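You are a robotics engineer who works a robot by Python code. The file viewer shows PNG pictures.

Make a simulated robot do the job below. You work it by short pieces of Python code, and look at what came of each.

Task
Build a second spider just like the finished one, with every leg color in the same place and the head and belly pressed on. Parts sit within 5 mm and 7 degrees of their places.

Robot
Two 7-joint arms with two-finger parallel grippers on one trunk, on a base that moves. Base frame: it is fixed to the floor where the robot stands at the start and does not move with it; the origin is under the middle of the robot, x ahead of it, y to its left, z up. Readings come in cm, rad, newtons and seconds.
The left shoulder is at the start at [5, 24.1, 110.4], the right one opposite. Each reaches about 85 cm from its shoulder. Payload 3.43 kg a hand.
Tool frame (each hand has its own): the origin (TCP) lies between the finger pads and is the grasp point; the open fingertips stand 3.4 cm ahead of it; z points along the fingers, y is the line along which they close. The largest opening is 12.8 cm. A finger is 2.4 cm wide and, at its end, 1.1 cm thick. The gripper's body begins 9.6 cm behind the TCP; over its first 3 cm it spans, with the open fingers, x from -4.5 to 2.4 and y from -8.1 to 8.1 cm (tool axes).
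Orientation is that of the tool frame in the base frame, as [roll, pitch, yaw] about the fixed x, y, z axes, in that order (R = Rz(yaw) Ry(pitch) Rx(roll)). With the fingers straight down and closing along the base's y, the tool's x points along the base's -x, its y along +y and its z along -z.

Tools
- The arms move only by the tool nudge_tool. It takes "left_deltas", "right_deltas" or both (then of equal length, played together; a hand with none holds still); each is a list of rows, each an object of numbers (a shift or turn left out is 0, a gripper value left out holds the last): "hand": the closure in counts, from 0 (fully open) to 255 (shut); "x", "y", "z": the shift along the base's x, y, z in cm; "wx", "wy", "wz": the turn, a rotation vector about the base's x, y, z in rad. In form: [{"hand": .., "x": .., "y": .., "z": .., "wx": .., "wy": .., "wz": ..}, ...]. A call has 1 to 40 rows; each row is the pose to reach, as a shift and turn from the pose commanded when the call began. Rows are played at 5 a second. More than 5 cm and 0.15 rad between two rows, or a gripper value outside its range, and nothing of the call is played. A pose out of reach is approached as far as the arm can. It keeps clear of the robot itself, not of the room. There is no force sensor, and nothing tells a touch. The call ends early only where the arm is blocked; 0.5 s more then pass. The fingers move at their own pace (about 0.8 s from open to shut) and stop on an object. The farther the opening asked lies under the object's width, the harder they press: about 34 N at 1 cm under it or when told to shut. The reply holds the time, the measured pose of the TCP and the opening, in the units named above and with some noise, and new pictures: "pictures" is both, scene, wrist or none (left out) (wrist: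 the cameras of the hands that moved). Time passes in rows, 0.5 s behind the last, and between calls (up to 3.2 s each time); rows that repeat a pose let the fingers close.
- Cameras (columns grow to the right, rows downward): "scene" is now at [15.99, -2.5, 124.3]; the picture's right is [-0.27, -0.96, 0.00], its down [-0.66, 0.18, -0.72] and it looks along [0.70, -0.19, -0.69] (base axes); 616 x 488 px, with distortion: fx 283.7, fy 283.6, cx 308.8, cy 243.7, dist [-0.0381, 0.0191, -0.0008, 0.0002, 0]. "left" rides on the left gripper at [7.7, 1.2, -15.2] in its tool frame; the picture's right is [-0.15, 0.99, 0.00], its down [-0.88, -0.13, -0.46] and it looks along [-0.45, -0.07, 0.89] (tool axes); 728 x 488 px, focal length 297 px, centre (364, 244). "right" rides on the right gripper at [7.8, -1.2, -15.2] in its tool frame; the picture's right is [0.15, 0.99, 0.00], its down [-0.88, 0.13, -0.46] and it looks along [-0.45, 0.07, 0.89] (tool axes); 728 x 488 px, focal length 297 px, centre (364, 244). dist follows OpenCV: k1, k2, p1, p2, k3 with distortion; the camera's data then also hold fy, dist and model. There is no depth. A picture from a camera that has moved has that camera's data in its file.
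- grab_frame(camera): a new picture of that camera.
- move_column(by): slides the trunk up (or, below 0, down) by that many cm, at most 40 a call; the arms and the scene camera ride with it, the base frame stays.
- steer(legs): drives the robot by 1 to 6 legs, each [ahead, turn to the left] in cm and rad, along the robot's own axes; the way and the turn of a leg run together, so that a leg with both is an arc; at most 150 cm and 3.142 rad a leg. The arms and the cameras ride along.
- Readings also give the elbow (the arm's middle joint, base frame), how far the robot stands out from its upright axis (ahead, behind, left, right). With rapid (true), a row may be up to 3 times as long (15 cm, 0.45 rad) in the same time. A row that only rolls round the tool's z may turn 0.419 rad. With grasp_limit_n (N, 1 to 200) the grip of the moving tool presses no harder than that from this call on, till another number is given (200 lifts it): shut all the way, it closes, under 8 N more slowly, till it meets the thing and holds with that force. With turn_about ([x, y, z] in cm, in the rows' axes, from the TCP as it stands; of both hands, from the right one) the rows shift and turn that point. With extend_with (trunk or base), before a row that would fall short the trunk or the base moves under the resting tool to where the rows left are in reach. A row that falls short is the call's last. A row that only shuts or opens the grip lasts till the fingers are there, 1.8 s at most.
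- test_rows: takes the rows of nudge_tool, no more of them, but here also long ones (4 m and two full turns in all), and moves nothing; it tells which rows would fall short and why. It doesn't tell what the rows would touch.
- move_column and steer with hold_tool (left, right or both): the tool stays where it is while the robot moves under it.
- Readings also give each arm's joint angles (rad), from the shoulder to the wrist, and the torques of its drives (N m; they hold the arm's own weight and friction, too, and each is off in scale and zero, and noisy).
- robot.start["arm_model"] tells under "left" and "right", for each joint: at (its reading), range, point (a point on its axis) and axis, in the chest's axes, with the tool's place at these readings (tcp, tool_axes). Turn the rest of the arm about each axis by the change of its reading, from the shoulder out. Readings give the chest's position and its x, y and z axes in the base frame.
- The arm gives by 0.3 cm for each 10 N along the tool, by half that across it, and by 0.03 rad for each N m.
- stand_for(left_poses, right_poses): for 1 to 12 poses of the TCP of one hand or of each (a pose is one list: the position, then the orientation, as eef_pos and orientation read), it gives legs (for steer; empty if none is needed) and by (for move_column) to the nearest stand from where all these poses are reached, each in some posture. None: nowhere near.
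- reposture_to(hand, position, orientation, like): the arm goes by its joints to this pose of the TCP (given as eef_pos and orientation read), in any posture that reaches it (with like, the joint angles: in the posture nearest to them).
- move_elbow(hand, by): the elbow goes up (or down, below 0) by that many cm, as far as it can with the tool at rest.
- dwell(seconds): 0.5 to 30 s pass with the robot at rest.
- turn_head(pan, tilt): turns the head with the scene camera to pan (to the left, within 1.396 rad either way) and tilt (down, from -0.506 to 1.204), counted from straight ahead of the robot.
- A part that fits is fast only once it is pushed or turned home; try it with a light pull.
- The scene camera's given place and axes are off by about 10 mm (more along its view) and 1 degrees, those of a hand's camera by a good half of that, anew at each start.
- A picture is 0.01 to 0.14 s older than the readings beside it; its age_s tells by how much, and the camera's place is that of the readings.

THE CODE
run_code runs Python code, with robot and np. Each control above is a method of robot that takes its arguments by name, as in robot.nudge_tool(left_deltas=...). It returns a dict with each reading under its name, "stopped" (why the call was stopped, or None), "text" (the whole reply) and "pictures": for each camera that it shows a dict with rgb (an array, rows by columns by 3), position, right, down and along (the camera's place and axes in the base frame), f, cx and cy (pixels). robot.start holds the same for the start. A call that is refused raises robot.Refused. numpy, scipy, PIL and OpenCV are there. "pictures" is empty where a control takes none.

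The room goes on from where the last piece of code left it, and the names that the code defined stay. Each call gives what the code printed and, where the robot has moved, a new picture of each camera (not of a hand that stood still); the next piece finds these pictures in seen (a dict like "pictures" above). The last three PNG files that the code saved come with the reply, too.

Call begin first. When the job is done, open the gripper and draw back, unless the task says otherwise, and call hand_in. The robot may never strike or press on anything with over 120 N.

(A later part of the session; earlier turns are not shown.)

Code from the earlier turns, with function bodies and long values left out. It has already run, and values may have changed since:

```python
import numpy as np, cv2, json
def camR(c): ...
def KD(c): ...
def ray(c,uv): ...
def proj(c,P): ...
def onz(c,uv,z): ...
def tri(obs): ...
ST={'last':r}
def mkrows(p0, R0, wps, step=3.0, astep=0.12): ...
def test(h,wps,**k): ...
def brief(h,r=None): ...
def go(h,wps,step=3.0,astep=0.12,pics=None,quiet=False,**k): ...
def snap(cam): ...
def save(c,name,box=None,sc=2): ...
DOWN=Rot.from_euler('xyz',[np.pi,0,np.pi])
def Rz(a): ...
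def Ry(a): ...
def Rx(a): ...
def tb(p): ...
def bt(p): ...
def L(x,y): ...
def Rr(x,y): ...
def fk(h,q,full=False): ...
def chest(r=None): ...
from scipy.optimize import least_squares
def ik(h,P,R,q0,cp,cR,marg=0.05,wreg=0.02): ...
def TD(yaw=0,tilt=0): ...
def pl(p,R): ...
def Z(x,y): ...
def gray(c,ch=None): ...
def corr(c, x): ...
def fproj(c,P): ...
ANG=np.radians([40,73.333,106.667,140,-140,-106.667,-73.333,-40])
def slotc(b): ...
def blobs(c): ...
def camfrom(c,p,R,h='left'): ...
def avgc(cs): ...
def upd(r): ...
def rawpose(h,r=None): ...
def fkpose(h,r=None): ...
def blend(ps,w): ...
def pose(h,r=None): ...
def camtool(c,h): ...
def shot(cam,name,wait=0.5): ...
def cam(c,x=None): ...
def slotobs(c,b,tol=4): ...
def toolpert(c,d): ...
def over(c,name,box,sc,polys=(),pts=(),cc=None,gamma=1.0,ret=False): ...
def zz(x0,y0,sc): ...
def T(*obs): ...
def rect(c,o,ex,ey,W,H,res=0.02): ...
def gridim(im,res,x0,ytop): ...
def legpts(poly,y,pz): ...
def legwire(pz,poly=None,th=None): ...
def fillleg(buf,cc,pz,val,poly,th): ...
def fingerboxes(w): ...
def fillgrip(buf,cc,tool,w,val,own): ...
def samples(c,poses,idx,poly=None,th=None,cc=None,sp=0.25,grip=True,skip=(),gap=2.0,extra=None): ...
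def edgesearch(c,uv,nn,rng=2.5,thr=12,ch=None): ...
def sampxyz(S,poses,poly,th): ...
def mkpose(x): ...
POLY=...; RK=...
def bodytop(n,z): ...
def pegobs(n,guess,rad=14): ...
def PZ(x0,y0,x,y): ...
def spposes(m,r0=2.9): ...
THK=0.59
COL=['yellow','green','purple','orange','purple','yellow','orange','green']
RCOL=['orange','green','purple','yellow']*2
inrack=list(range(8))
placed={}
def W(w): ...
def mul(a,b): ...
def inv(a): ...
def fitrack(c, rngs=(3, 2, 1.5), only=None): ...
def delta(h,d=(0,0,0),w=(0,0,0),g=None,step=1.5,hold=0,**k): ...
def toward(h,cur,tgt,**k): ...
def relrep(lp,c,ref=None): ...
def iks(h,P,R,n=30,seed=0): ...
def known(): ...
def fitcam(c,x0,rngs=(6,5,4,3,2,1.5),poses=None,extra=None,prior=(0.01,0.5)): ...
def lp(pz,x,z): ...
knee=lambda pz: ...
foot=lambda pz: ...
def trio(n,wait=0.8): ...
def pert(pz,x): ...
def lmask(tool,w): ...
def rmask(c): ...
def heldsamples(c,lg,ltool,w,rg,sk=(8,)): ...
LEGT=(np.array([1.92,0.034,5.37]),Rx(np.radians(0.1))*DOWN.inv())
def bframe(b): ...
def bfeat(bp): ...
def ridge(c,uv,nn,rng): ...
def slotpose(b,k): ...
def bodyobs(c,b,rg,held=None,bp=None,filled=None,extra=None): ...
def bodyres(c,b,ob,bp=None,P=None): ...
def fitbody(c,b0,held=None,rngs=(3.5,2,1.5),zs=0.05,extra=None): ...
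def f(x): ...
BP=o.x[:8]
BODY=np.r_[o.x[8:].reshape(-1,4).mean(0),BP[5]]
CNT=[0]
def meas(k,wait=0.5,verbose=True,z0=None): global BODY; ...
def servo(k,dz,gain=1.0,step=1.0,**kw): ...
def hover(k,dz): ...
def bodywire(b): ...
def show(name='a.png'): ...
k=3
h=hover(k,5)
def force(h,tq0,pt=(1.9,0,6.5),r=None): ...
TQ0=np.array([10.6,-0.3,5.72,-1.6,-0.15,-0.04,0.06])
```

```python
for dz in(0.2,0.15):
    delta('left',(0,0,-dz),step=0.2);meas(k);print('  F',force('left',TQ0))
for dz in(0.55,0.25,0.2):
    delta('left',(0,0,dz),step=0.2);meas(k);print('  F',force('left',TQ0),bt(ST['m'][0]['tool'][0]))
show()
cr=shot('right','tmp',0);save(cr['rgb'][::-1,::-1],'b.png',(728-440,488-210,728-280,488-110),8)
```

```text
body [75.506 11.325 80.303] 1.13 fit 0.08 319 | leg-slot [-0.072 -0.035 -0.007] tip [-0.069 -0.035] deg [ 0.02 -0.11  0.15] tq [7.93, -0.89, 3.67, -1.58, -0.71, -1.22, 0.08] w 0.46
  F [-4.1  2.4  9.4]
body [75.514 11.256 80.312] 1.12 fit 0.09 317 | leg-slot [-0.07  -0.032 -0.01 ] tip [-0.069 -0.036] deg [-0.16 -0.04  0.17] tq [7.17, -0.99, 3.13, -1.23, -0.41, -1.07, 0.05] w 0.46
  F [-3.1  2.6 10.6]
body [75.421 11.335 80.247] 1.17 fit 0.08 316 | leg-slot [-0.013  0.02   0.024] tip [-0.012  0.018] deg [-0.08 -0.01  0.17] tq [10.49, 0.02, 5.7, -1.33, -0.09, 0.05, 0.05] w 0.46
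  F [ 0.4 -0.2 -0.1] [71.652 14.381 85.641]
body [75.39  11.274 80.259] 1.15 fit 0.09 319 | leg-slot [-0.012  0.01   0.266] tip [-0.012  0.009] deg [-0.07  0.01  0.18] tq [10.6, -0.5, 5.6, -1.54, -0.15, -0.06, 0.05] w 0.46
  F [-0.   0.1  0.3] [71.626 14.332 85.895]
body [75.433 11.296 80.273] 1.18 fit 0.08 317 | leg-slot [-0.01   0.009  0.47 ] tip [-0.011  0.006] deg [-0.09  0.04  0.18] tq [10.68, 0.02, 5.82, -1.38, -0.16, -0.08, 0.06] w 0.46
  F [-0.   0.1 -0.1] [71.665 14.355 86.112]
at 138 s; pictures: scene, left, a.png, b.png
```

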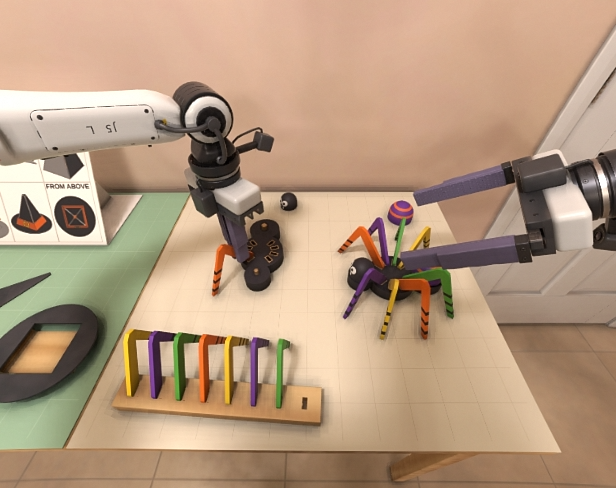

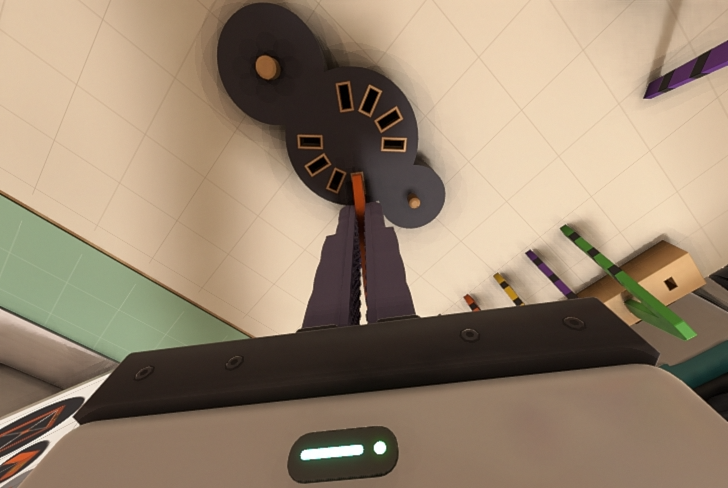

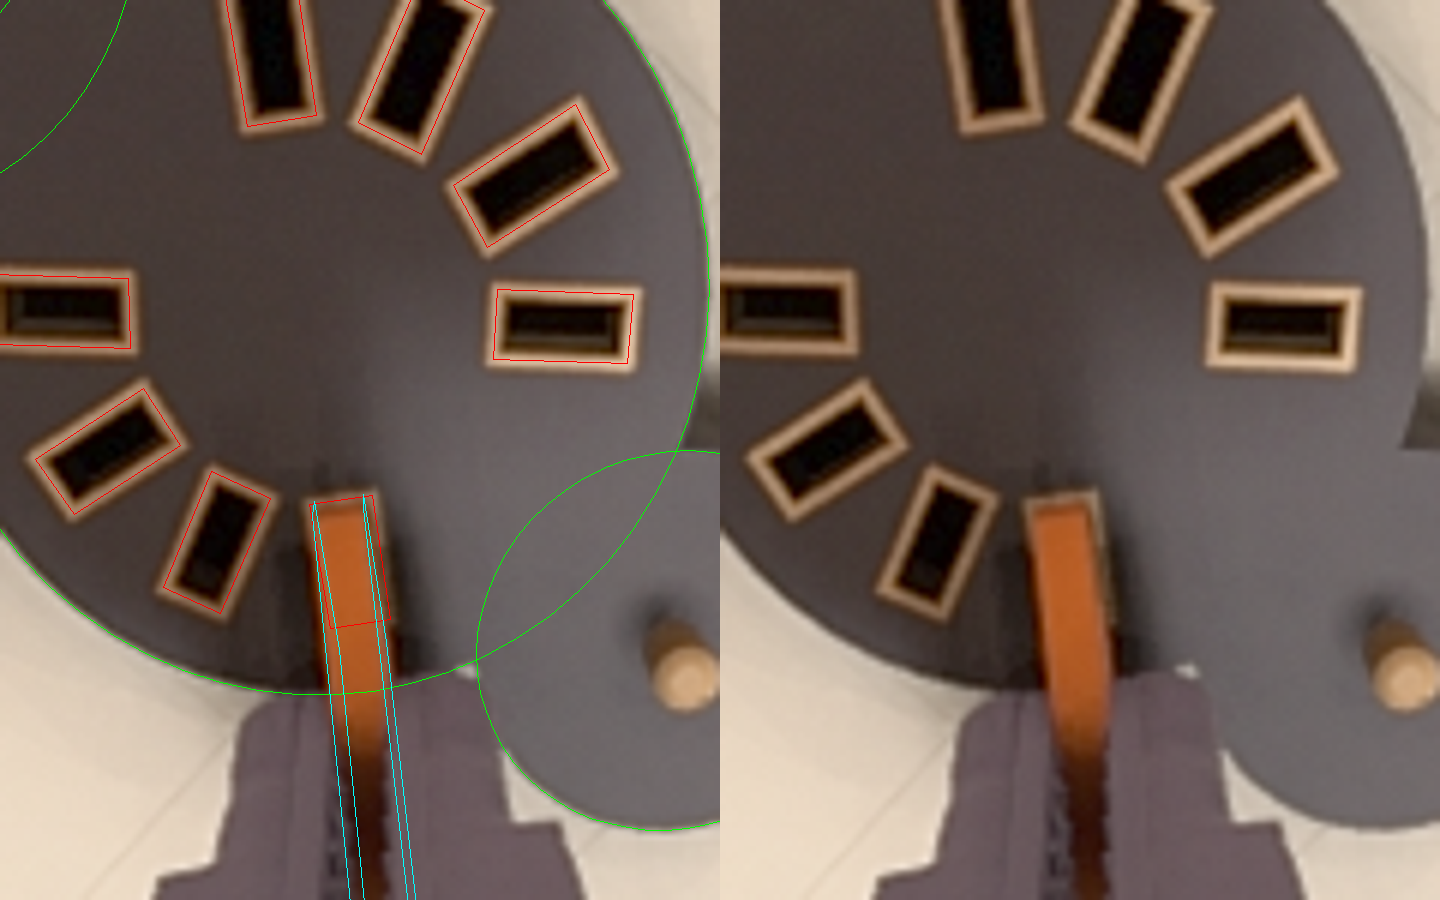

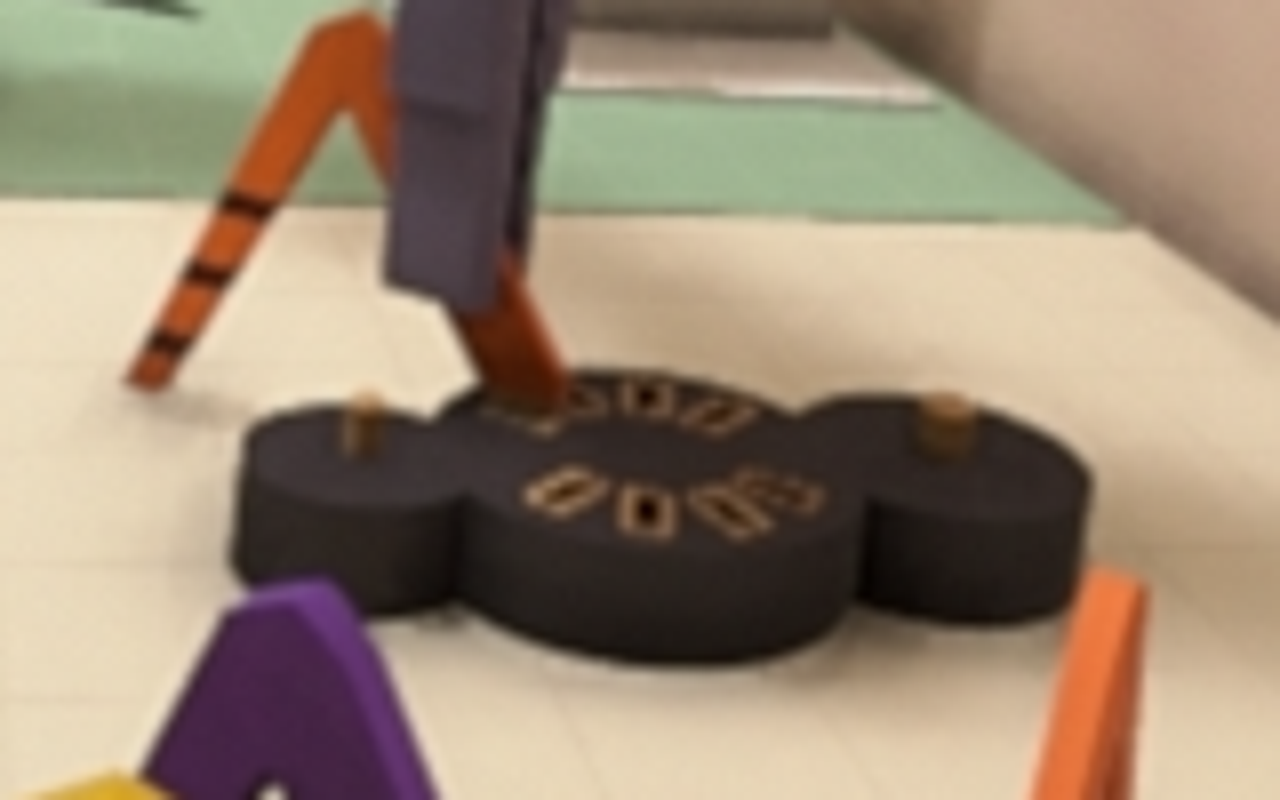

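```python
delta('left',(0,0,-0.9),step=0.25);meas(k);print('  F',force('left',TQ0))
delta('left',(0,0,-0.45),step=0.25);meas(k);print('  F',force('left',TQ0))
delta('left',(0,0,0.85),step=0.3);meas(k);print('  F',force('left',TQ0))
delta('left',(0,0,0.3),step=0.3);meas(k);print('  F',force('left',TQ0))
show()
```

```text
body [75.445 11.311 80.308] 1.17 fit 0.08 314 | leg-slot [-0.008  0.02  -0.009] tip [-0.008  0.017] deg [-0.12 -0.01  0.18] tq [7.97, -0.28, 3.5, -0.74, -0.01, 0.22, 0.06] w 0.46
  F [ 0.7 -0.2  5.8]
body [75.497 11.36  80.204] 1.15 fit 0.08 314 | leg-slot [-0.011  0.019 -0.007] tip [-0.009  0.014] deg [-0.2 -0.1  0.2] tq [5.65, -0.37, 1.85, -0.27, 0.01, -0.34, 0.07] w 0.46
  F [-0.6  1.4 12.3]
body [75.436 11.321 80.3  ] 1.13 fit 0.08 315 | leg-slot [-0.015  0.021  0.009] tip [-0.015  0.018] deg [-0.09 -0.    0.17] tq [10.6, -0.09, 5.75, -1.29, -0.08, -0.18, 0.04] w 0.46
  F [-0.   0.5  0.3]
body [75.374 11.324 80.225] 1.23 fit 0.09 317 | leg-slot [-0.017  0.013  0.33 ] tip [-0.016  0.013] deg [-0.01 -0.03  0.17] tq [10.42, -0.53, 5.62, -1.49, -0.17, -0.1, 0.06] w 0.46
  F [-0.2  0.2  0.5]
at 143 s; pictures: scene, a.png
```

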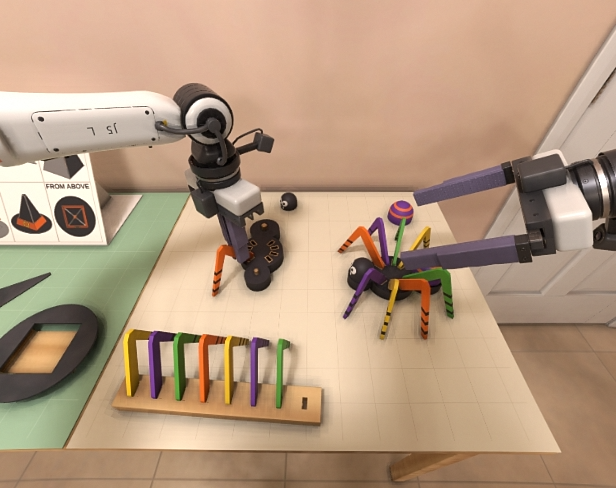

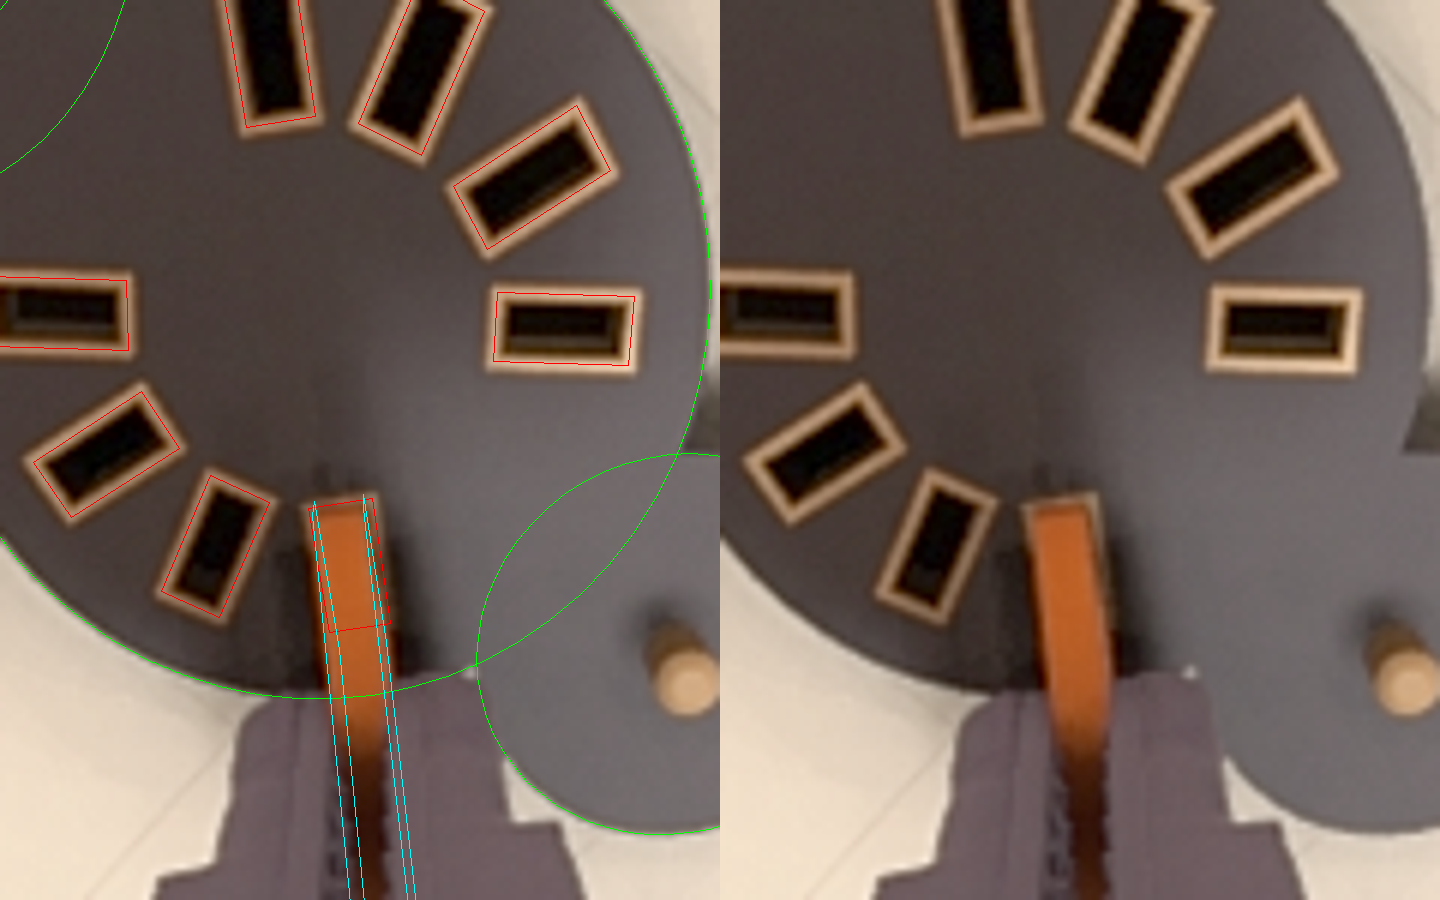

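```python
delta('left',(0,0,-0.4),step=0.25);meas(k);print('  F',force('left',TQ0))
def release(k):
    global BODY
    b=ST['m'][1];BODY=np.r_[b[:2],80.3,b[3],BP[5]]
    delta('left',g=W(1.3),hold=2);placed[k]=COL[k]
    delta('left',(0,0,7),step=1.2)
    return check()
def fitplaced(c,b,ks=None,rngs=(2.5,1.5)):
    ks=list(placed) if ks is None else ks;out={}
    base=[slotpose(b,j) for j in placed];ids=list(placed)
    for j in ks:
        x=np.zeros(6);i=ids.index(j)
        for rg in rngs:
            ps=list(base);ps[i]=pert(base[i],x);S=samples(c,ps,[i],skip=(8,),gap=1.5)
            if len(S)<8: break
            e,ok=edgesearch(c,S[:,6:8],S[:,8:10],rng=rg);S=S[ok];e=e[ok];S[:,0]=0;cc=cam(c)
            o=least_squares(lambda y:np.r_[((fproj(cc,sampxyz(S,[pert(base[i],y)],POLY,THK))-e)*S[:,8:10]).sum(1)/0.4,y[:3]/[.05,.05,.1],y[3:]/.03],x,loss='soft_l1');x=o.x
        out[j]=x;print('  leg',j,COL[j],x[:3],np.degrees(x[3:]).round(1),len(S))
    return out
def check(name='a.png'):
    global BODY
    CNT[0]+=1;c=shot('left','m%d'%CNT[0]);b,e,n=fitbody(c,np.r_[BODY[:2],80.3,BODY[3]],zs=0.1)
    print('body',b[:3],round(np.degrees(b[3]),2),'fit',round(e,2),n,'w',ST['last']['left_gripper_width']);fitplaced(c,b)
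    BODY=np.r_[b[:2],80.3,b[3],BP[5]]
    over(c,name,(200,0,530,300),3.2,sum([legwire(slotpose(b,j)) for j in placed],[]),gamma=.7);return c
c=release(k)
```

```text
body [75.396 11.288 80.268] 1.17 fit 0.08 316 | leg-slot [-0.019  0.019 -0.005] tip [-0.018  0.018] deg [-0.06 -0.04  0.18] tq [9.68, -0.45, 5.02, -1.37, -0.1, -0.22, 0.04] w 0.46
  F [-0.3  0.6  2.5]
body [75.397 11.267 80.229] 1.13 fit 0.08 351 w 1.37
  leg 3 orange [-0.004 -0.003 -0.002] [0.1 0.1 1. ] 62
at 147 s; pictures: scene, left, a.png
```

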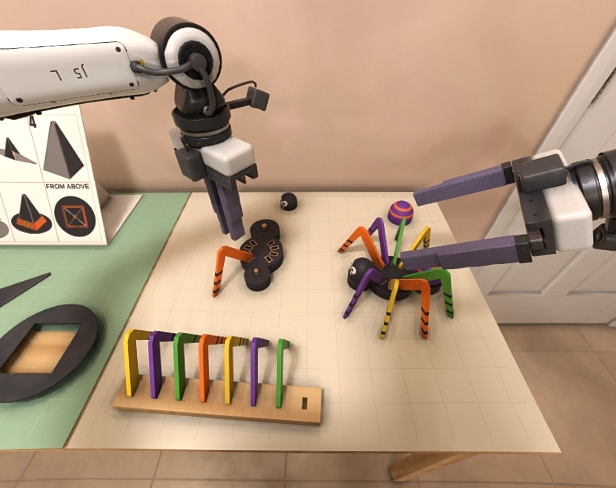

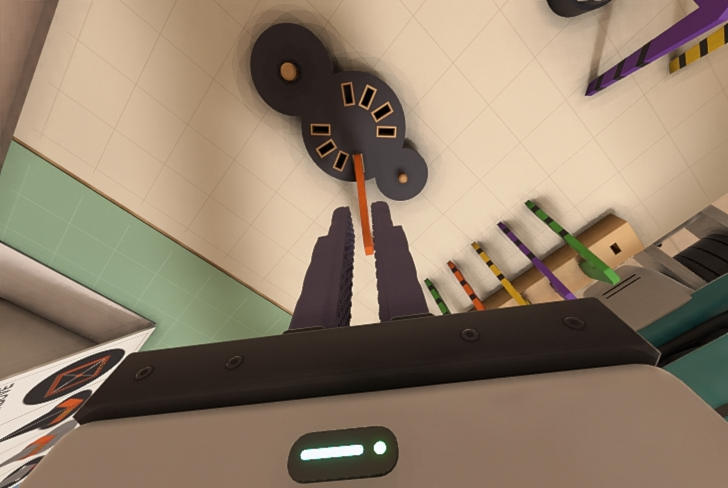

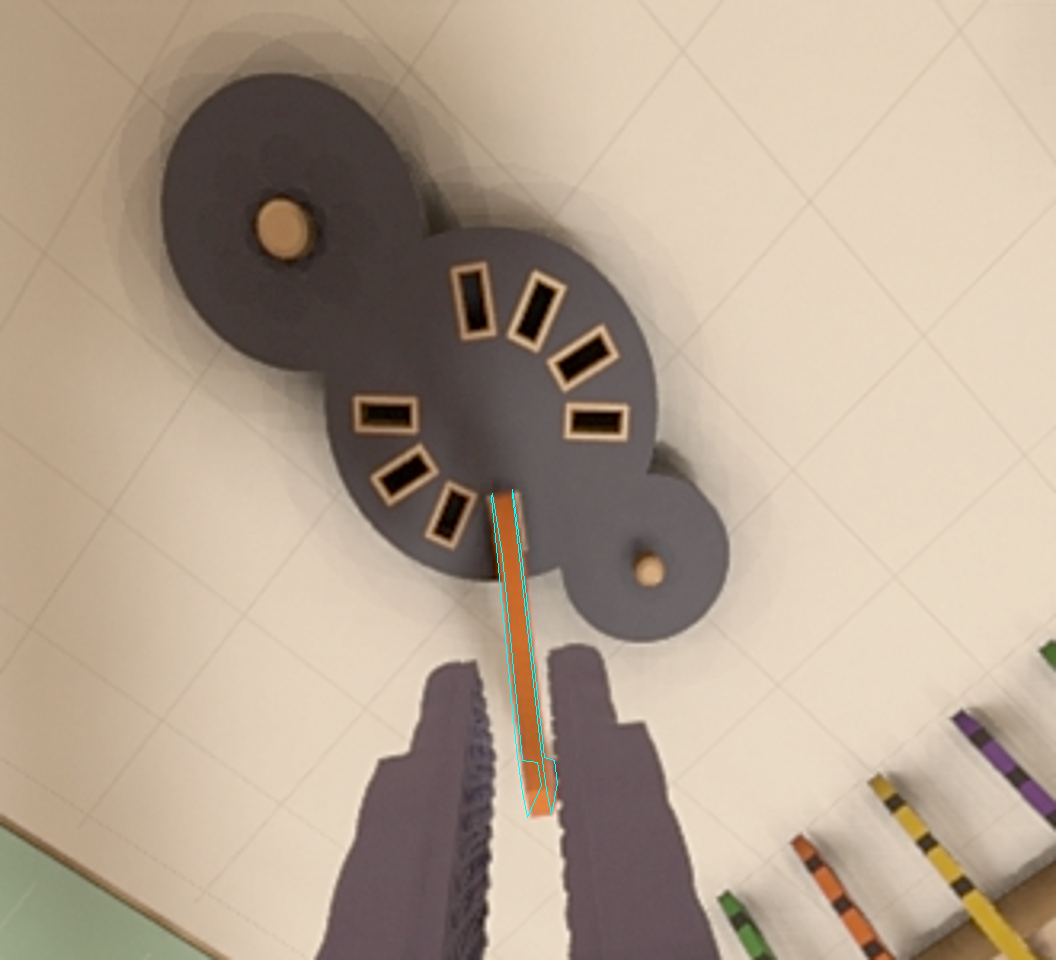

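```python
for dz in(0,12):
    h=hover(7,dz);print('dz',dz)
    for o_ in iks('left',h[0],h[1],60)[:7]: print(round(o_[0],2),o_[1].round(2),o_[2].round(0))
def yawpath(h0,y0,h1,y1,z=None):
    n=int(np.ceil(abs(y1-y0)/1.2))+1;out=[]
    for i in range(1,n+1):
        t=i/n;out.append((h0[0]+(h1[0]-h0[0])*t,TD(y0+(y1-y0)*t) if i<n else h1[1],None))
    return out
h=hover(7,12);p0=pose('left')
wp=yawpath(p0,np.radians(141),h,np.radians(321))
print(test('left',wp+[(hover(7,0)[0],h[1],None)]))
wp=yawpath(p0,np.radians(141),h,np.radians(-39))
print(test('left',wp+[(hover(7,0)[0],h[1],None)]))
```

```text
dz 0
0.56 [ 1.68  0.16 -1.83  0.95  1.8  -1.44  0.08] [ 56.  27. 113.]
0.53 [ 1.65  0.17 -1.75  0.95  1.73 -1.48  0.09] [ 56.  27. 112.]
0.42 [ 1.55  0.17 -1.53  0.95  1.53 -1.58  0.09] [ 56.  28. 109.]
0.35 [ 1.48  0.17 -1.38  0.95  1.39 -1.65  0.08] [ 56.  27. 107.]
0.29 [ 1.42  0.15 -1.26  0.95  1.28 -1.71  0.07] [ 56.  27. 106.]
0.28 [ 1.41  0.15 -1.24  0.95  1.26 -1.72  0.07] [ 56.  27. 105.]
0.27 [ 1.4   0.14 -1.21  0.95  1.23 -1.73  0.06] [ 56.  27. 105.]
dz 12
0.32 [ 1.83  0.13 -1.68  0.84  1.81 -1.69  0.04] [ 55.  26. 117.]
0.25 [ 1.76  0.13 -1.5   0.84  1.65 -1.76  0.05] [ 56.  26. 115.]
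0.24 [ 1.74  0.13 -1.48  0.84  1.62 -1.77  0.05] [ 56.  26. 115.]
0.09 [ 1.6   0.09 -1.13  0.84  1.29 -1.92  0.03] [ 56.  25. 112.]
0.08 [ 1.6   0.09 -1.11  0.84  1.27 -1.93  0.03] [ 56.  25. 111.]
0.06 [ 1.58  0.08 -1.06  0.84  1.22 -1.95  0.02] [ 56.  25. 111.]
0.05 [ 1.57  0.07 -1.05  0.84  1.2  -1.95  0.02] [ 56.  25. 111.]
every row is in reach
every row is in reach
at 147 s; pictures: scene
```

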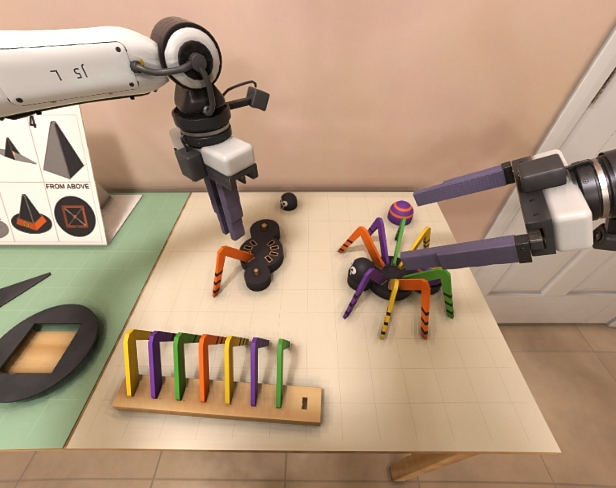

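```python
GREL=(np.array([1.92,-0.034,5.4]),DOWN)
YAW=[np.radians(141)]
def travel(tgt,y1,zmin=97.5,g=None):
    p0=pose('left');y0=YAW[0];wp=[]
    if p0[0][2]<zmin-0.3: p0=(np.r_[p0[0][:2],zmin],p0[1]);wp.append((p0[0],p0[1],g))
    up=(np.r_[tgt[0][:2],max(zmin,tgt[0][2])],tgt[1])
    wp+=[(a,b_,g) for a,b_,_ in yawpath(p0,y0,up,y1)]
    if len(mkrows(*pose('left'),wp,3.0,0.14))>40:
        m=len(wp)//2;go('left',wp[:m],quiet=True,astep=0.14);wp=wp[m:]
    go('left',wp,quiet=True,astep=0.14);YAW[0]=y1
    p,R=pose('left');err=np.linalg.norm(p-up[0]),(R*up[1].inv()).magnitude()
    if err[0]>0.6 or err[1]>0.03: print('OFF',err);brief('left');raise Exception('travel off')
def rackmeas(i):
    CNT[0]+=1;c=shot('left','m%d'%CNT[0]);x,ps,e,n=fitrack(c);d,a=relrep(ps[i],c);print('rack',x,'fit',round(e,2),n,'| tool off',d,a.round(2));return c,ps,d,a,e
def approach(i):
    g=mul(mkpose(RK[i]),GREL);travel(g,RK[i,3],g=W(1.55))
    go('left',[(g[0]+[0,0,5.5],g[1],None)],quiet=True,step=2)
    c,ps,d,a,e=rackmeas(i);assert e<0.35 and abs(d[1])<0.6
    t=mul(ps[i],GREL);toward('left',c['tool'],(t[0]+[0,0,1.2],t[1]),step=1.2)
    c,ps,d,a,e=rackmeas(i);assert e<0.35 and abs(d[1])<0.3
    for it in range(3):
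        toward('left',c['tool'],mul(ps[i],GREL),step=0.6);c,ps,d,a,e=rackmeas(i)
        if abs(d[1])<0.05 and abs(d[0])<0.12 and abs(d[2])<0.15 and abs(a).max()<0.4: break
    ST['g']=(c,ps,d,a);brief('left')
def grab(i):
    global LEGT
    c,ps,d,a=ST['g'];assert abs(d[1])<0.1
    lt=mul(inv(c['tool']),ps[i]);pitch=(lt[1]*DOWN).as_rotvec()[1]
    LEGT=(np.array([lt[0][0],0.034,lt[0][2]]),Ry(pitch)*Rx(np.radians(0.1))*DOWN.inv());print('LEGT',LEGT[0],np.degrees(pitch))
    delta('left',g=255,hold=2);print('w',ST['last']['left_gripper_width']);assert 0.35<ST['last']['left_gripper_width']<0.65
    delta('left',(0,0,2.5),step=0.5);inrack.remove(i)
    delta('left',(0,0,9.5),step=2.5)
    CNT[0]+=1;c=shot('left','m%d'%CNT[0]);lg=mul(c['tool'],LEGT)
    if inrack: x,ps,e,n=fitrack(c);print('rack after',x,round(e,2),n)
    a=over(c,'',(340,160,390,330),6,legwire(lg),gamma=.7,ret=True);b_=over(c,'',(340,160,390,330),6,gamma=.7,ret=True);save(np.hstack([a,b_]),'b.png',sc=1)
approach(2);grab(2)
```

```text
rack [ 0.025  0.067 -0.006 -0.001] fit 0.13 646 | tool off [ 0.091 -0.023  5.346] [0.02 0.38 0.03]
rack [-0.111 -0.056  0.04  -0.001] fit 0.14 746 | tool off [-0.031 -0.116  1.408] [ 0.02 -0.04  0.  ]
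rack [-0.098 -0.024  0.042 -0.001] fit 0.14 812 | tool off [-0.063 -0.034 -0.037] [ 0.04 -0.09  0.01]
left t 156.9 pos [49.27, -6.41, 85.59] rpy [-3.141, 0.001, 2.813] w 1.6 q [1.639, 0.517, -1.634, 2.299, -1.548, 1.511, -1.4] elb [61.73, 20.77, 110.62]
LEGT [1.865 0.034 5.36 ] 0.08974144025373582
w 0.52
rack after [ 0.034 -0.017  0.044 -0.001] 0.13 484
at 161 s; pictures: scene, left, b.png
```

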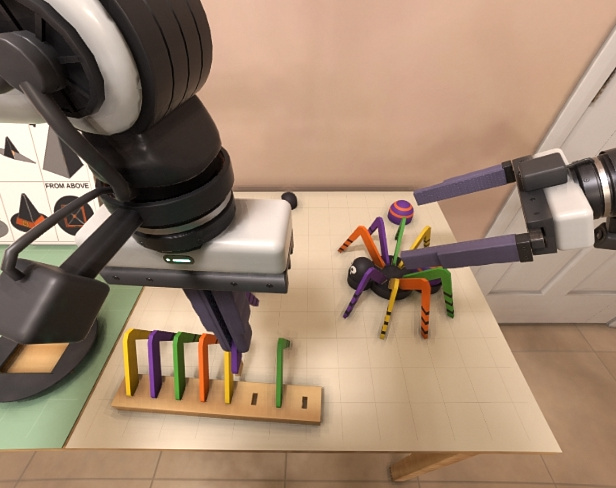

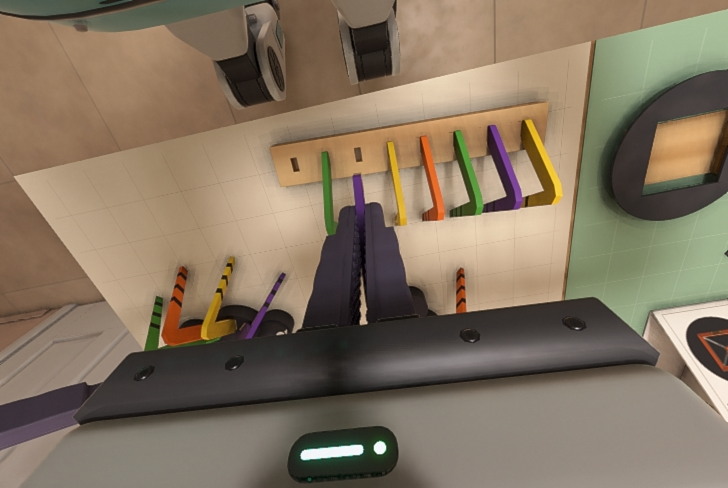

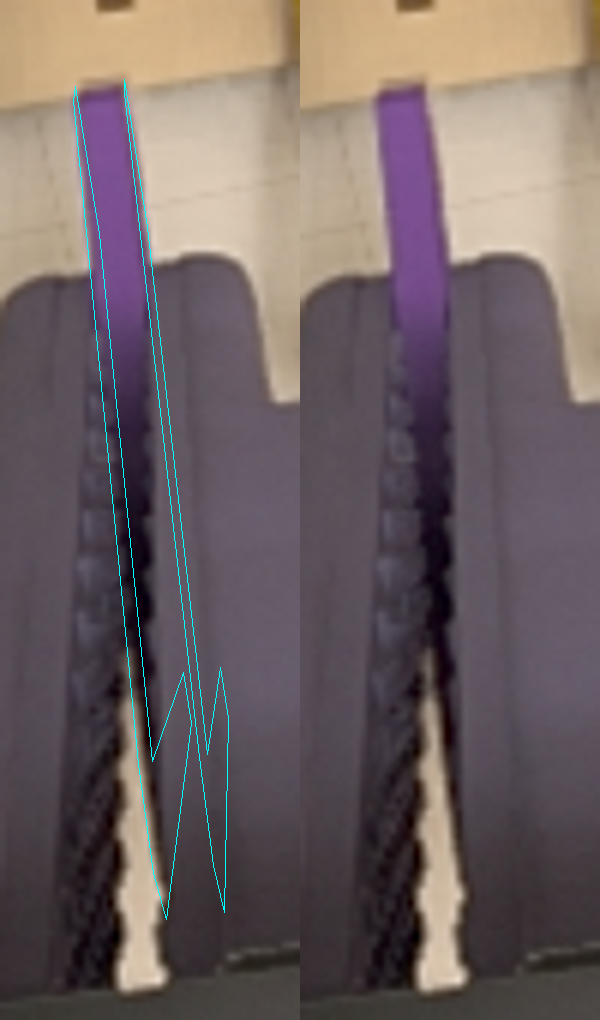

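```python
def align(k,yaw):
    global TQ0
    h=hover(k,12);travel(h,yaw+BODY[3])
    h=hover(k,5);go('left',[(h[0],h[1],None)],quiet=True,step=2)
    meas(k);assert abs(ST['m'][4][0][:2]).max()<0.5
    servo(k,3.5);servo(k,2.6,gain=.8);tq=[ST['last']['left_joint torques']]
    for dz in(2.1,1.95,1.9,1.9,1.9):
        servo(k,dz,gain=.7);tq.append(ST['last']['left_joint torques']);rel=ST['m'][4];tip=rel[0]+rel[1].apply([0,0,-1.5])
        if abs(tip[0]+.015)<0.06 and abs(tip[1])<0.05 and rel[1].magnitude()<0.01: break
    TQ0=np.mean(tq,0);show()
def insert(k):
    for tgt in(1.15,0.55,0.1):
        rel=ST['m'][4];d=np.zeros(3);d[2]=tgt-rel[0][2]
        F=force('left',TQ0)
        delta('left',d,step=0.25);meas(k);F=force('left',TQ0);print('  F',F)
        if ST['m'][4][0][2]>tgt+0.25 or F[2]>5: print('RESISTS');show();return False
    delta('left',(0,0,-ST['m'][4][0][2]-0.3),step=0.25);meas(k);print('  F',force('left',TQ0))
    if abs(ST['m'][4][0][2])>0.08: print('NOT SEATED');show();return False
    delta('left',(0,0,0.22),step=0.25);meas(k);print('  F',force('left',TQ0));show('b.png');return True
k=2;assert COL[k]==RCOL[2];align(k,ANG[k])
```

```text
body [75.483 11.25  80.309] 1.09 fit 0.06 318 | leg-slot [ 0.032 -0.078  4.976] tip [ 0.038 -0.077] deg [ 0.03 -0.23  0.04] tq [11.34, -0.22, 5.66, -1.49, -0.11, -0.01, 0.05] w 0.52
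body [75.482 11.245 80.293] 1.14 fit 0.07 315 | leg-slot [0.172 0.083 3.479] tip [0.178 0.083] deg [ 0.   -0.23  0.03] tq [11.21, -0.36, 5.78, -1.36, -0.14, 0.01, 0.06] w 0.52
body [75.547 11.347 80.312] 1.21 fit 0.06 309 | leg-slot [ 0.016 -0.041  2.488] tip [ 0.01  -0.038] deg [0.12 0.22 0.04] tq [11.03, -0.1, 5.53, -1.18, -0.12, -0.06, 0.06] w 0.52
body [75.464 11.33  80.243] 1.14 fit 0.07 311 | leg-slot [ 0.015 -0.047  2.18 ] tip [ 0.01  -0.042] deg [0.19 0.2  0.03] tq [11.09, -0.11, 5.65, -1.21, -0.15, -0.02, 0.05] w 0.52
at 169 s; pictures: scene, left, a.png
```

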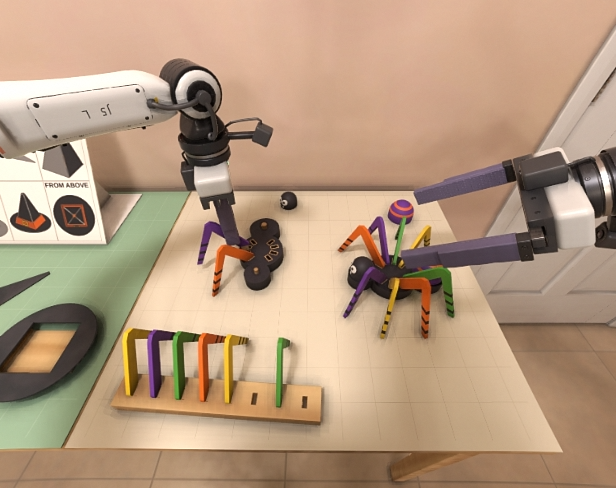

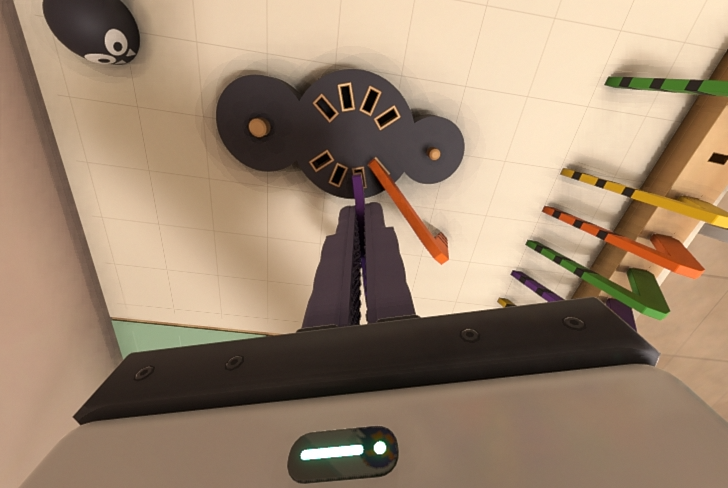

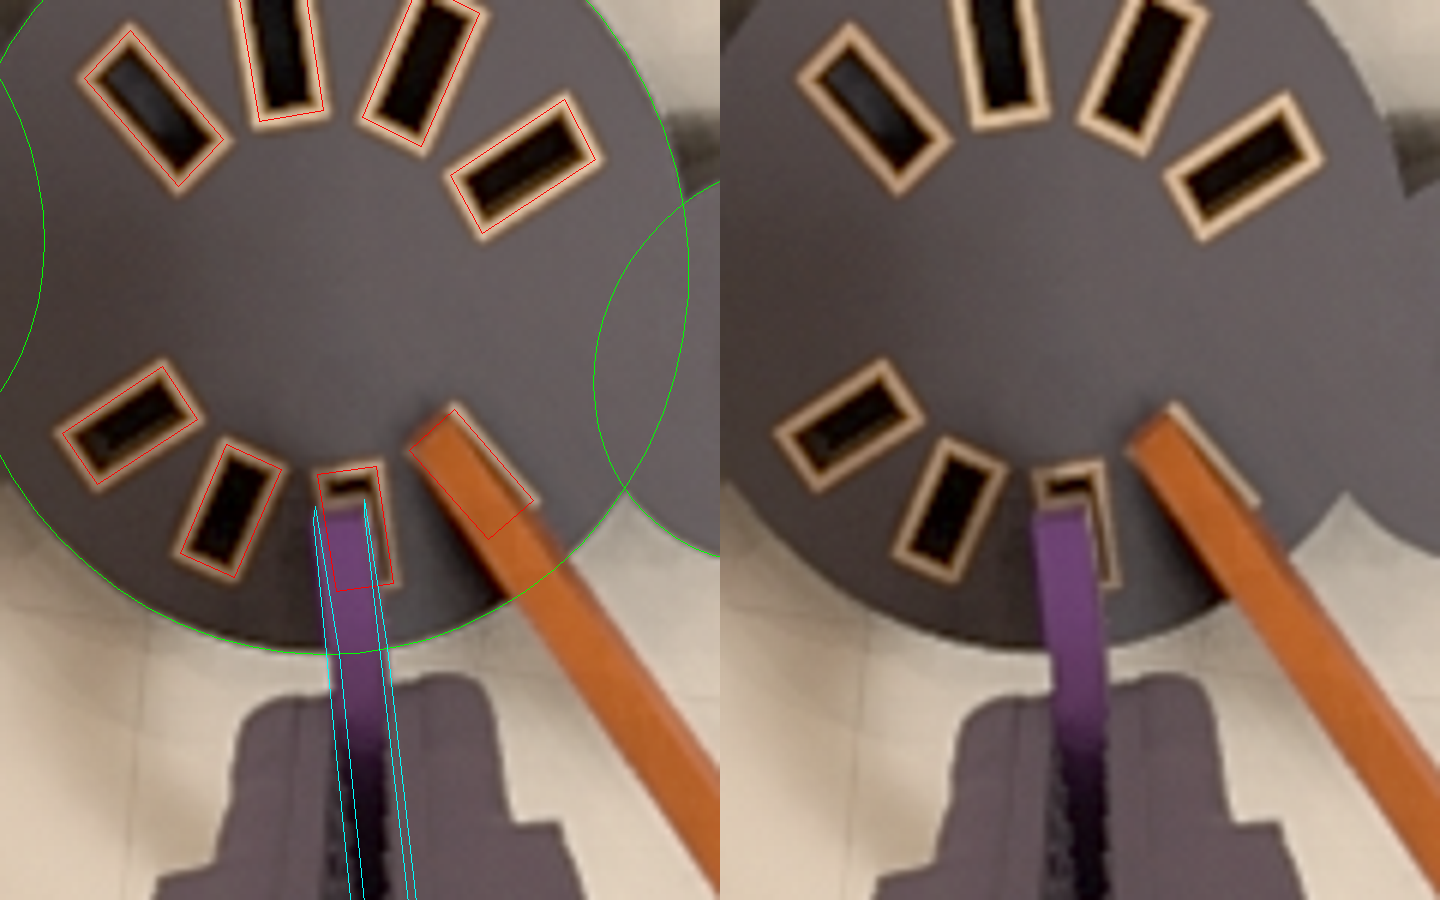

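```python
servo(k,1.85,gain=.6)
if insert(k): c=release(k)
```

```text
body [75.477 11.249 80.261] 1.15 fit 0.07 308 | leg-slot [-0.033  0.077  1.856] tip [-0.027  0.079] deg [ 0.08 -0.2   0.04] tq [11.06, -0.19, 5.66, -1.23, -0.15, -0.04, 0.06] w 0.52
body [75.503 11.242 80.284] 1.34 fit 0.07 298 | leg-slot [-0.102  0.069  1.306] tip [-0.094  0.067] deg [-0.08 -0.3  -0.02] tq [9.85, -1.47, 5.35, -0.54, 0.24, -0.78, 0.05] w 0.52
  F [-0.6  2.9  3.3]
body [75.46  11.183 80.247] 1.66 fit 0.07 296 | leg-slot [-0.055  0.035  0.47 ] tip [-0.048  0.034] deg [-0.03 -0.28 -0.5 ] tq [11.16, -0.44, 5.63, -1.15, -0.13, -0.04, 0.04] w 0.52
  F [ 0.   0.1 -0.2]
body [75.491 11.171 80.29 ] 1.64 fit 0.07 297 | leg-slot [-0.054  0.031  0.008] tip [-0.046  0.031] deg [-0.03 -0.29 -0.5 ] tq [11.14, -0.19, 5.66, -1.12, -0.14, -0.02, 0.02] w 0.52
  F [ 0.1 -0.  -0.2]
body [75.507 11.121 80.329] 1.64 fit 0.07 296 | leg-slot [-0.001 -0.009 -0.049] tip [ 0.001 -0.012] deg [-0.08 -0.11 -0.49] tq [9.84, -0.33, 4.71, -1.03, -0.17, -0.28, 0.06] w 0.52
  F [-0.6  0.7  3.3]
body [75.497 11.155 80.306] 1.63 fit 0.07 295 | leg-slot [ 0.    -0.009 -0.046] tip [ 0.006 -0.01 ] deg [-0.03 -0.22 -0.48] tq [10.83, -0.74, 5.58, -1.1, -0.18, -0.01, 0.04] w 0.52
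  F [0.  0.1 0.3]
body [75.484 11.177 80.267] 1.6 fit 0.06 308 w 1.36
  leg 3 orange [0.009 0.    0.009] [-0.3  0.  -0.5] 81
  leg 2 purple [-0.004 -0.014  0.001] [-0.2  0.1 -0.3] 62
at 180 s; pictures: scene, left, b.png, a.png
```

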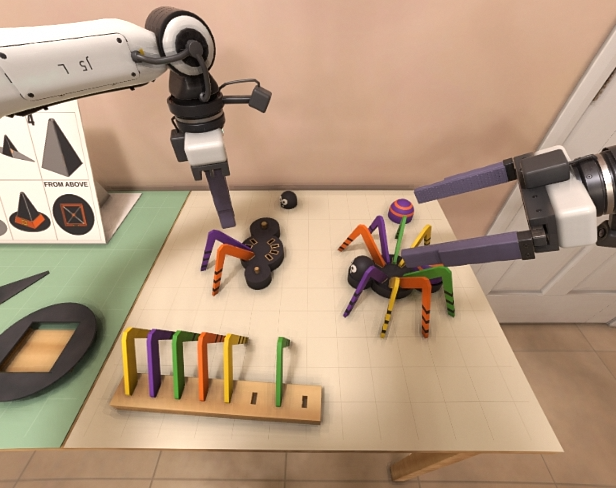

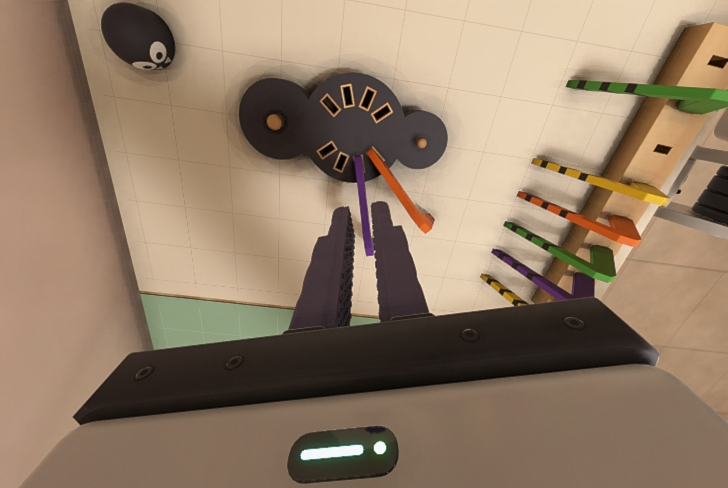

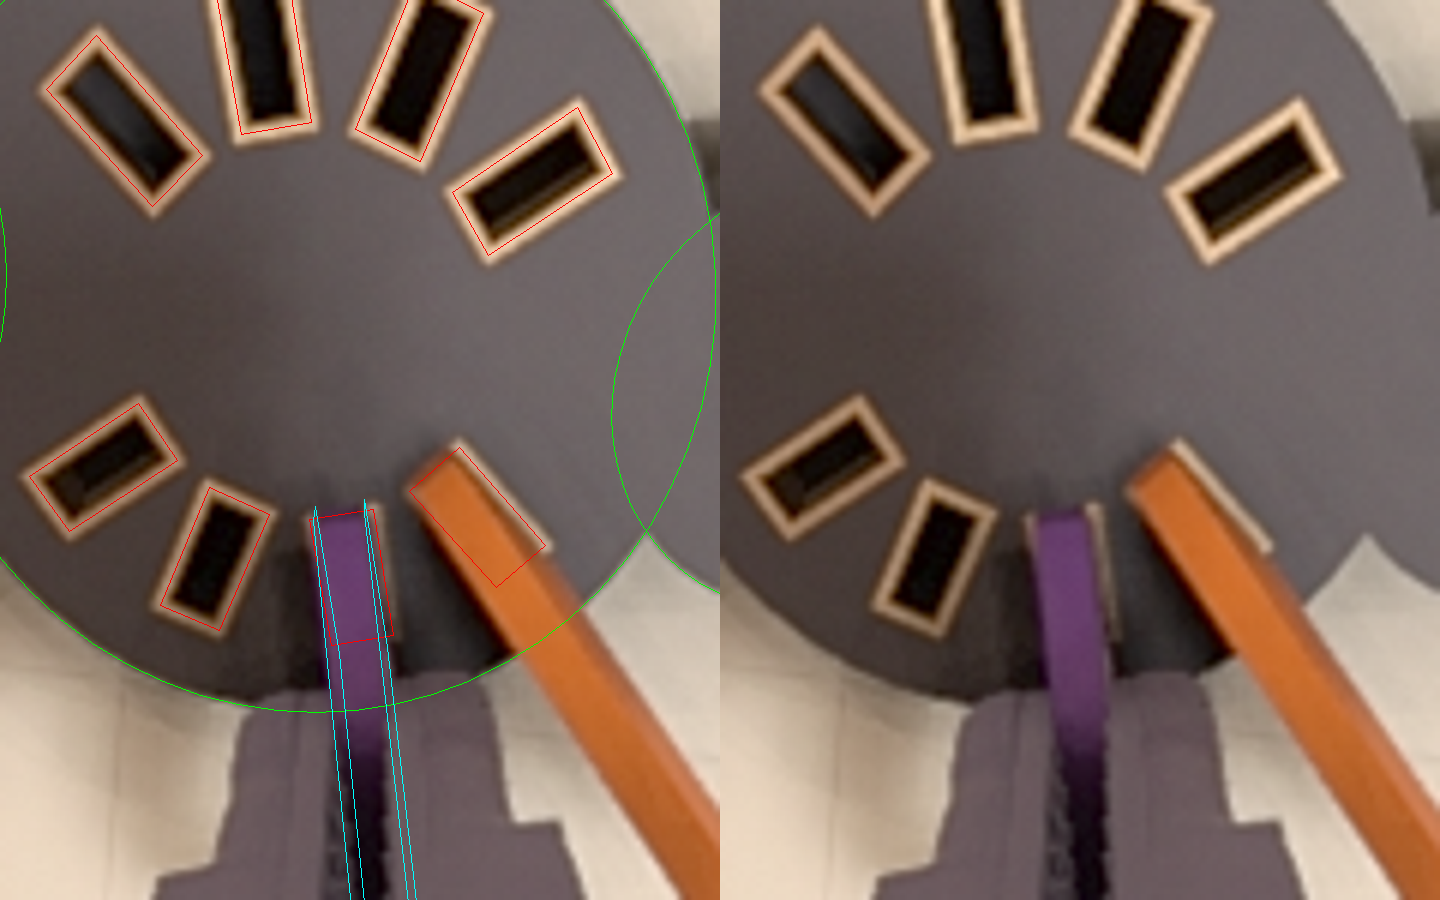

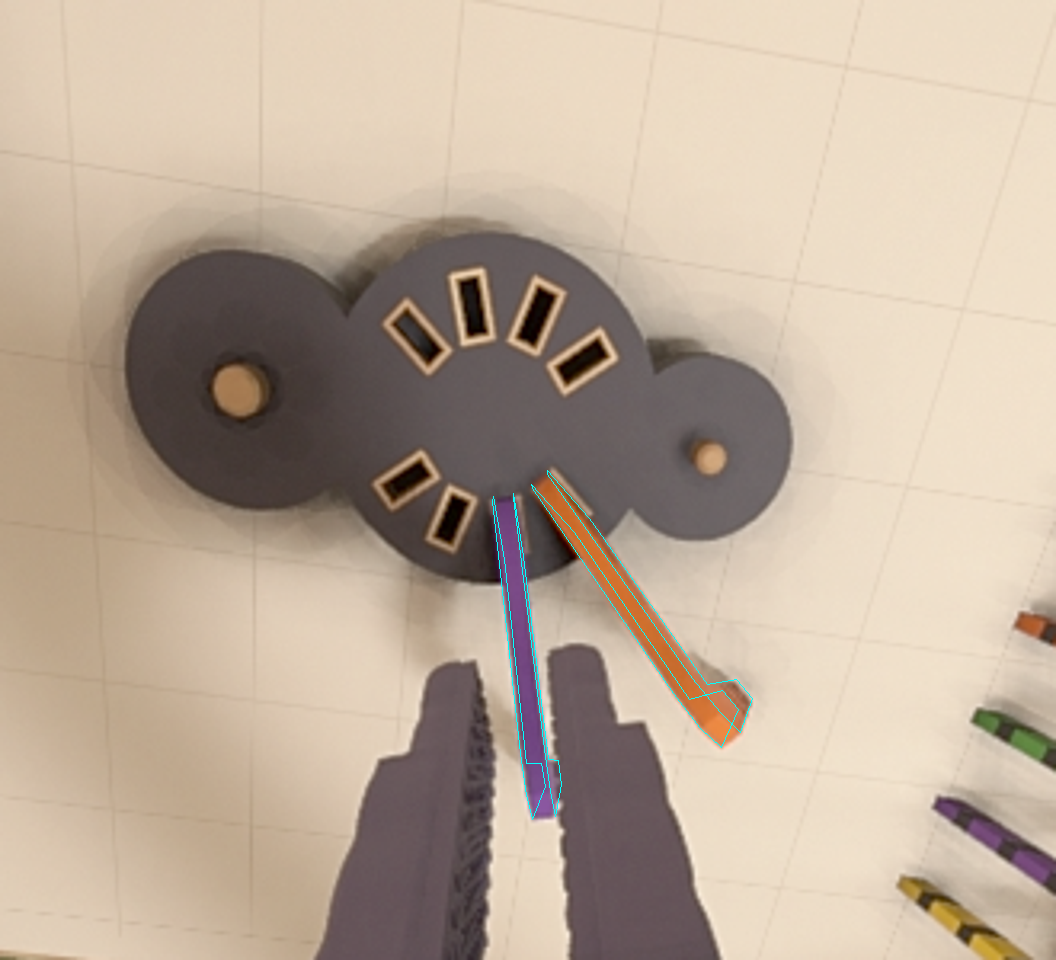

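```python
i,k=1,1;assert COL[k]==RCOL[i]
approach(i);grab(i);align(k,ANG[k])
```

```text
rack [ 0.001 -0.025 -0.007  0.   ] fit 0.13 680 | tool off [0.062 0.268 5.508] [-0.16  0.23  0.08]
rack [ 0.006 -0.008 -0.05   0.001] fit 0.13 768 | tool off [-0.228 -0.229  1.462] [-0.21 -0.24  0.06]
rack [ 0.048  0.001 -0.041  0.   ] fit 0.15 842 | tool off [ 0.127  0.041 -0.199] [ 0.3  -0.23  0.12]
rack [-0.023  0.015 -0.021 -0.001] fit 0.14 837 | tool off [-0.002  0.058 -0.028] [-0.16  0.24 -0.39]
rack [ 0.037 -0.01   0.009  0.   ] fit 0.14 830 | tool off [-0.026 -0.008  0.032] [-0.18  0.26  0.09]
left t 190.8 pos [48.27, -9.78, 85.79] rpy [-3.139, -0.004, 2.815] w 1.62 q [1.628, 0.391, -1.637, 2.222, -1.552, 1.499, -1.349] elb [62.36, 16.85, 111.33]
LEGT [1.869 0.034 5.441] -0.25728924422392624
w 0.48
rack after [-0.058 -0.046 -0.021  0.001] 0.11 437
body [75.478 11.159 80.283] 1.63 fit 0.06 306 | leg-slot [-0.007 -0.241  5.015] tip [-0.015 -0.24 ] deg [ 0.07  0.31 -0.17] tq [11.93, -0.4, 5.22, -1.27, -0.14, -0.03, 0.02] w 0.48
body [75.441 11.219 80.295] 1.61 fit 0.06 295 | leg-slot [ 0.029 -0.089  3.502] tip [ 0.036 -0.083] deg [ 0.23 -0.27  0.33] tq [11.83, -0.39, 5.41, -1.22, -0.13, 0.0, 0.04] w 0.48
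body [75.465 11.192 80.276] 1.69 fit 0.06 287 | leg-slot [-0.017 -0.117  2.563] tip [-0.008 -0.124] deg [-0.25 -0.36 -0.15] tq [11.44, -0.72, 5.53, -1.12, -0.14, -0.04, 0.06] w 0.48
body [75.461 11.21  80.345] 1.64 fit 0.05 286 | leg-slot [0.003 0.117 2.171] tip [-0.004  0.119] deg [ 0.06  0.29 -0.15] tq [11.91, -0.4, 5.29, -0.96, -0.14, -0.03, 0.06] w 0.48
body [75.461 11.142 80.315] 1.6 fit 0.07 289 | leg-slot [0.108 0.128 1.957] tip [0.11  0.124] deg [-0.17 -0.08  0.13] tq [11.5, -0.43, 5.46, -1.21, -0.13, -0.04, 0.08] w 0.48
body [75.452 11.152 80.31 ] 1.65 fit 0.06 290 | leg-slot [0.031 0.008 1.949] tip [0.033 0.003] deg [-0.19 -0.08  0.13] tq [11.65, 0.35, 5.58, -1.03, -0.12, -0.04, 0.05] w 0.48
at 205 s; pictures: scene, left, b.png, a.png
```

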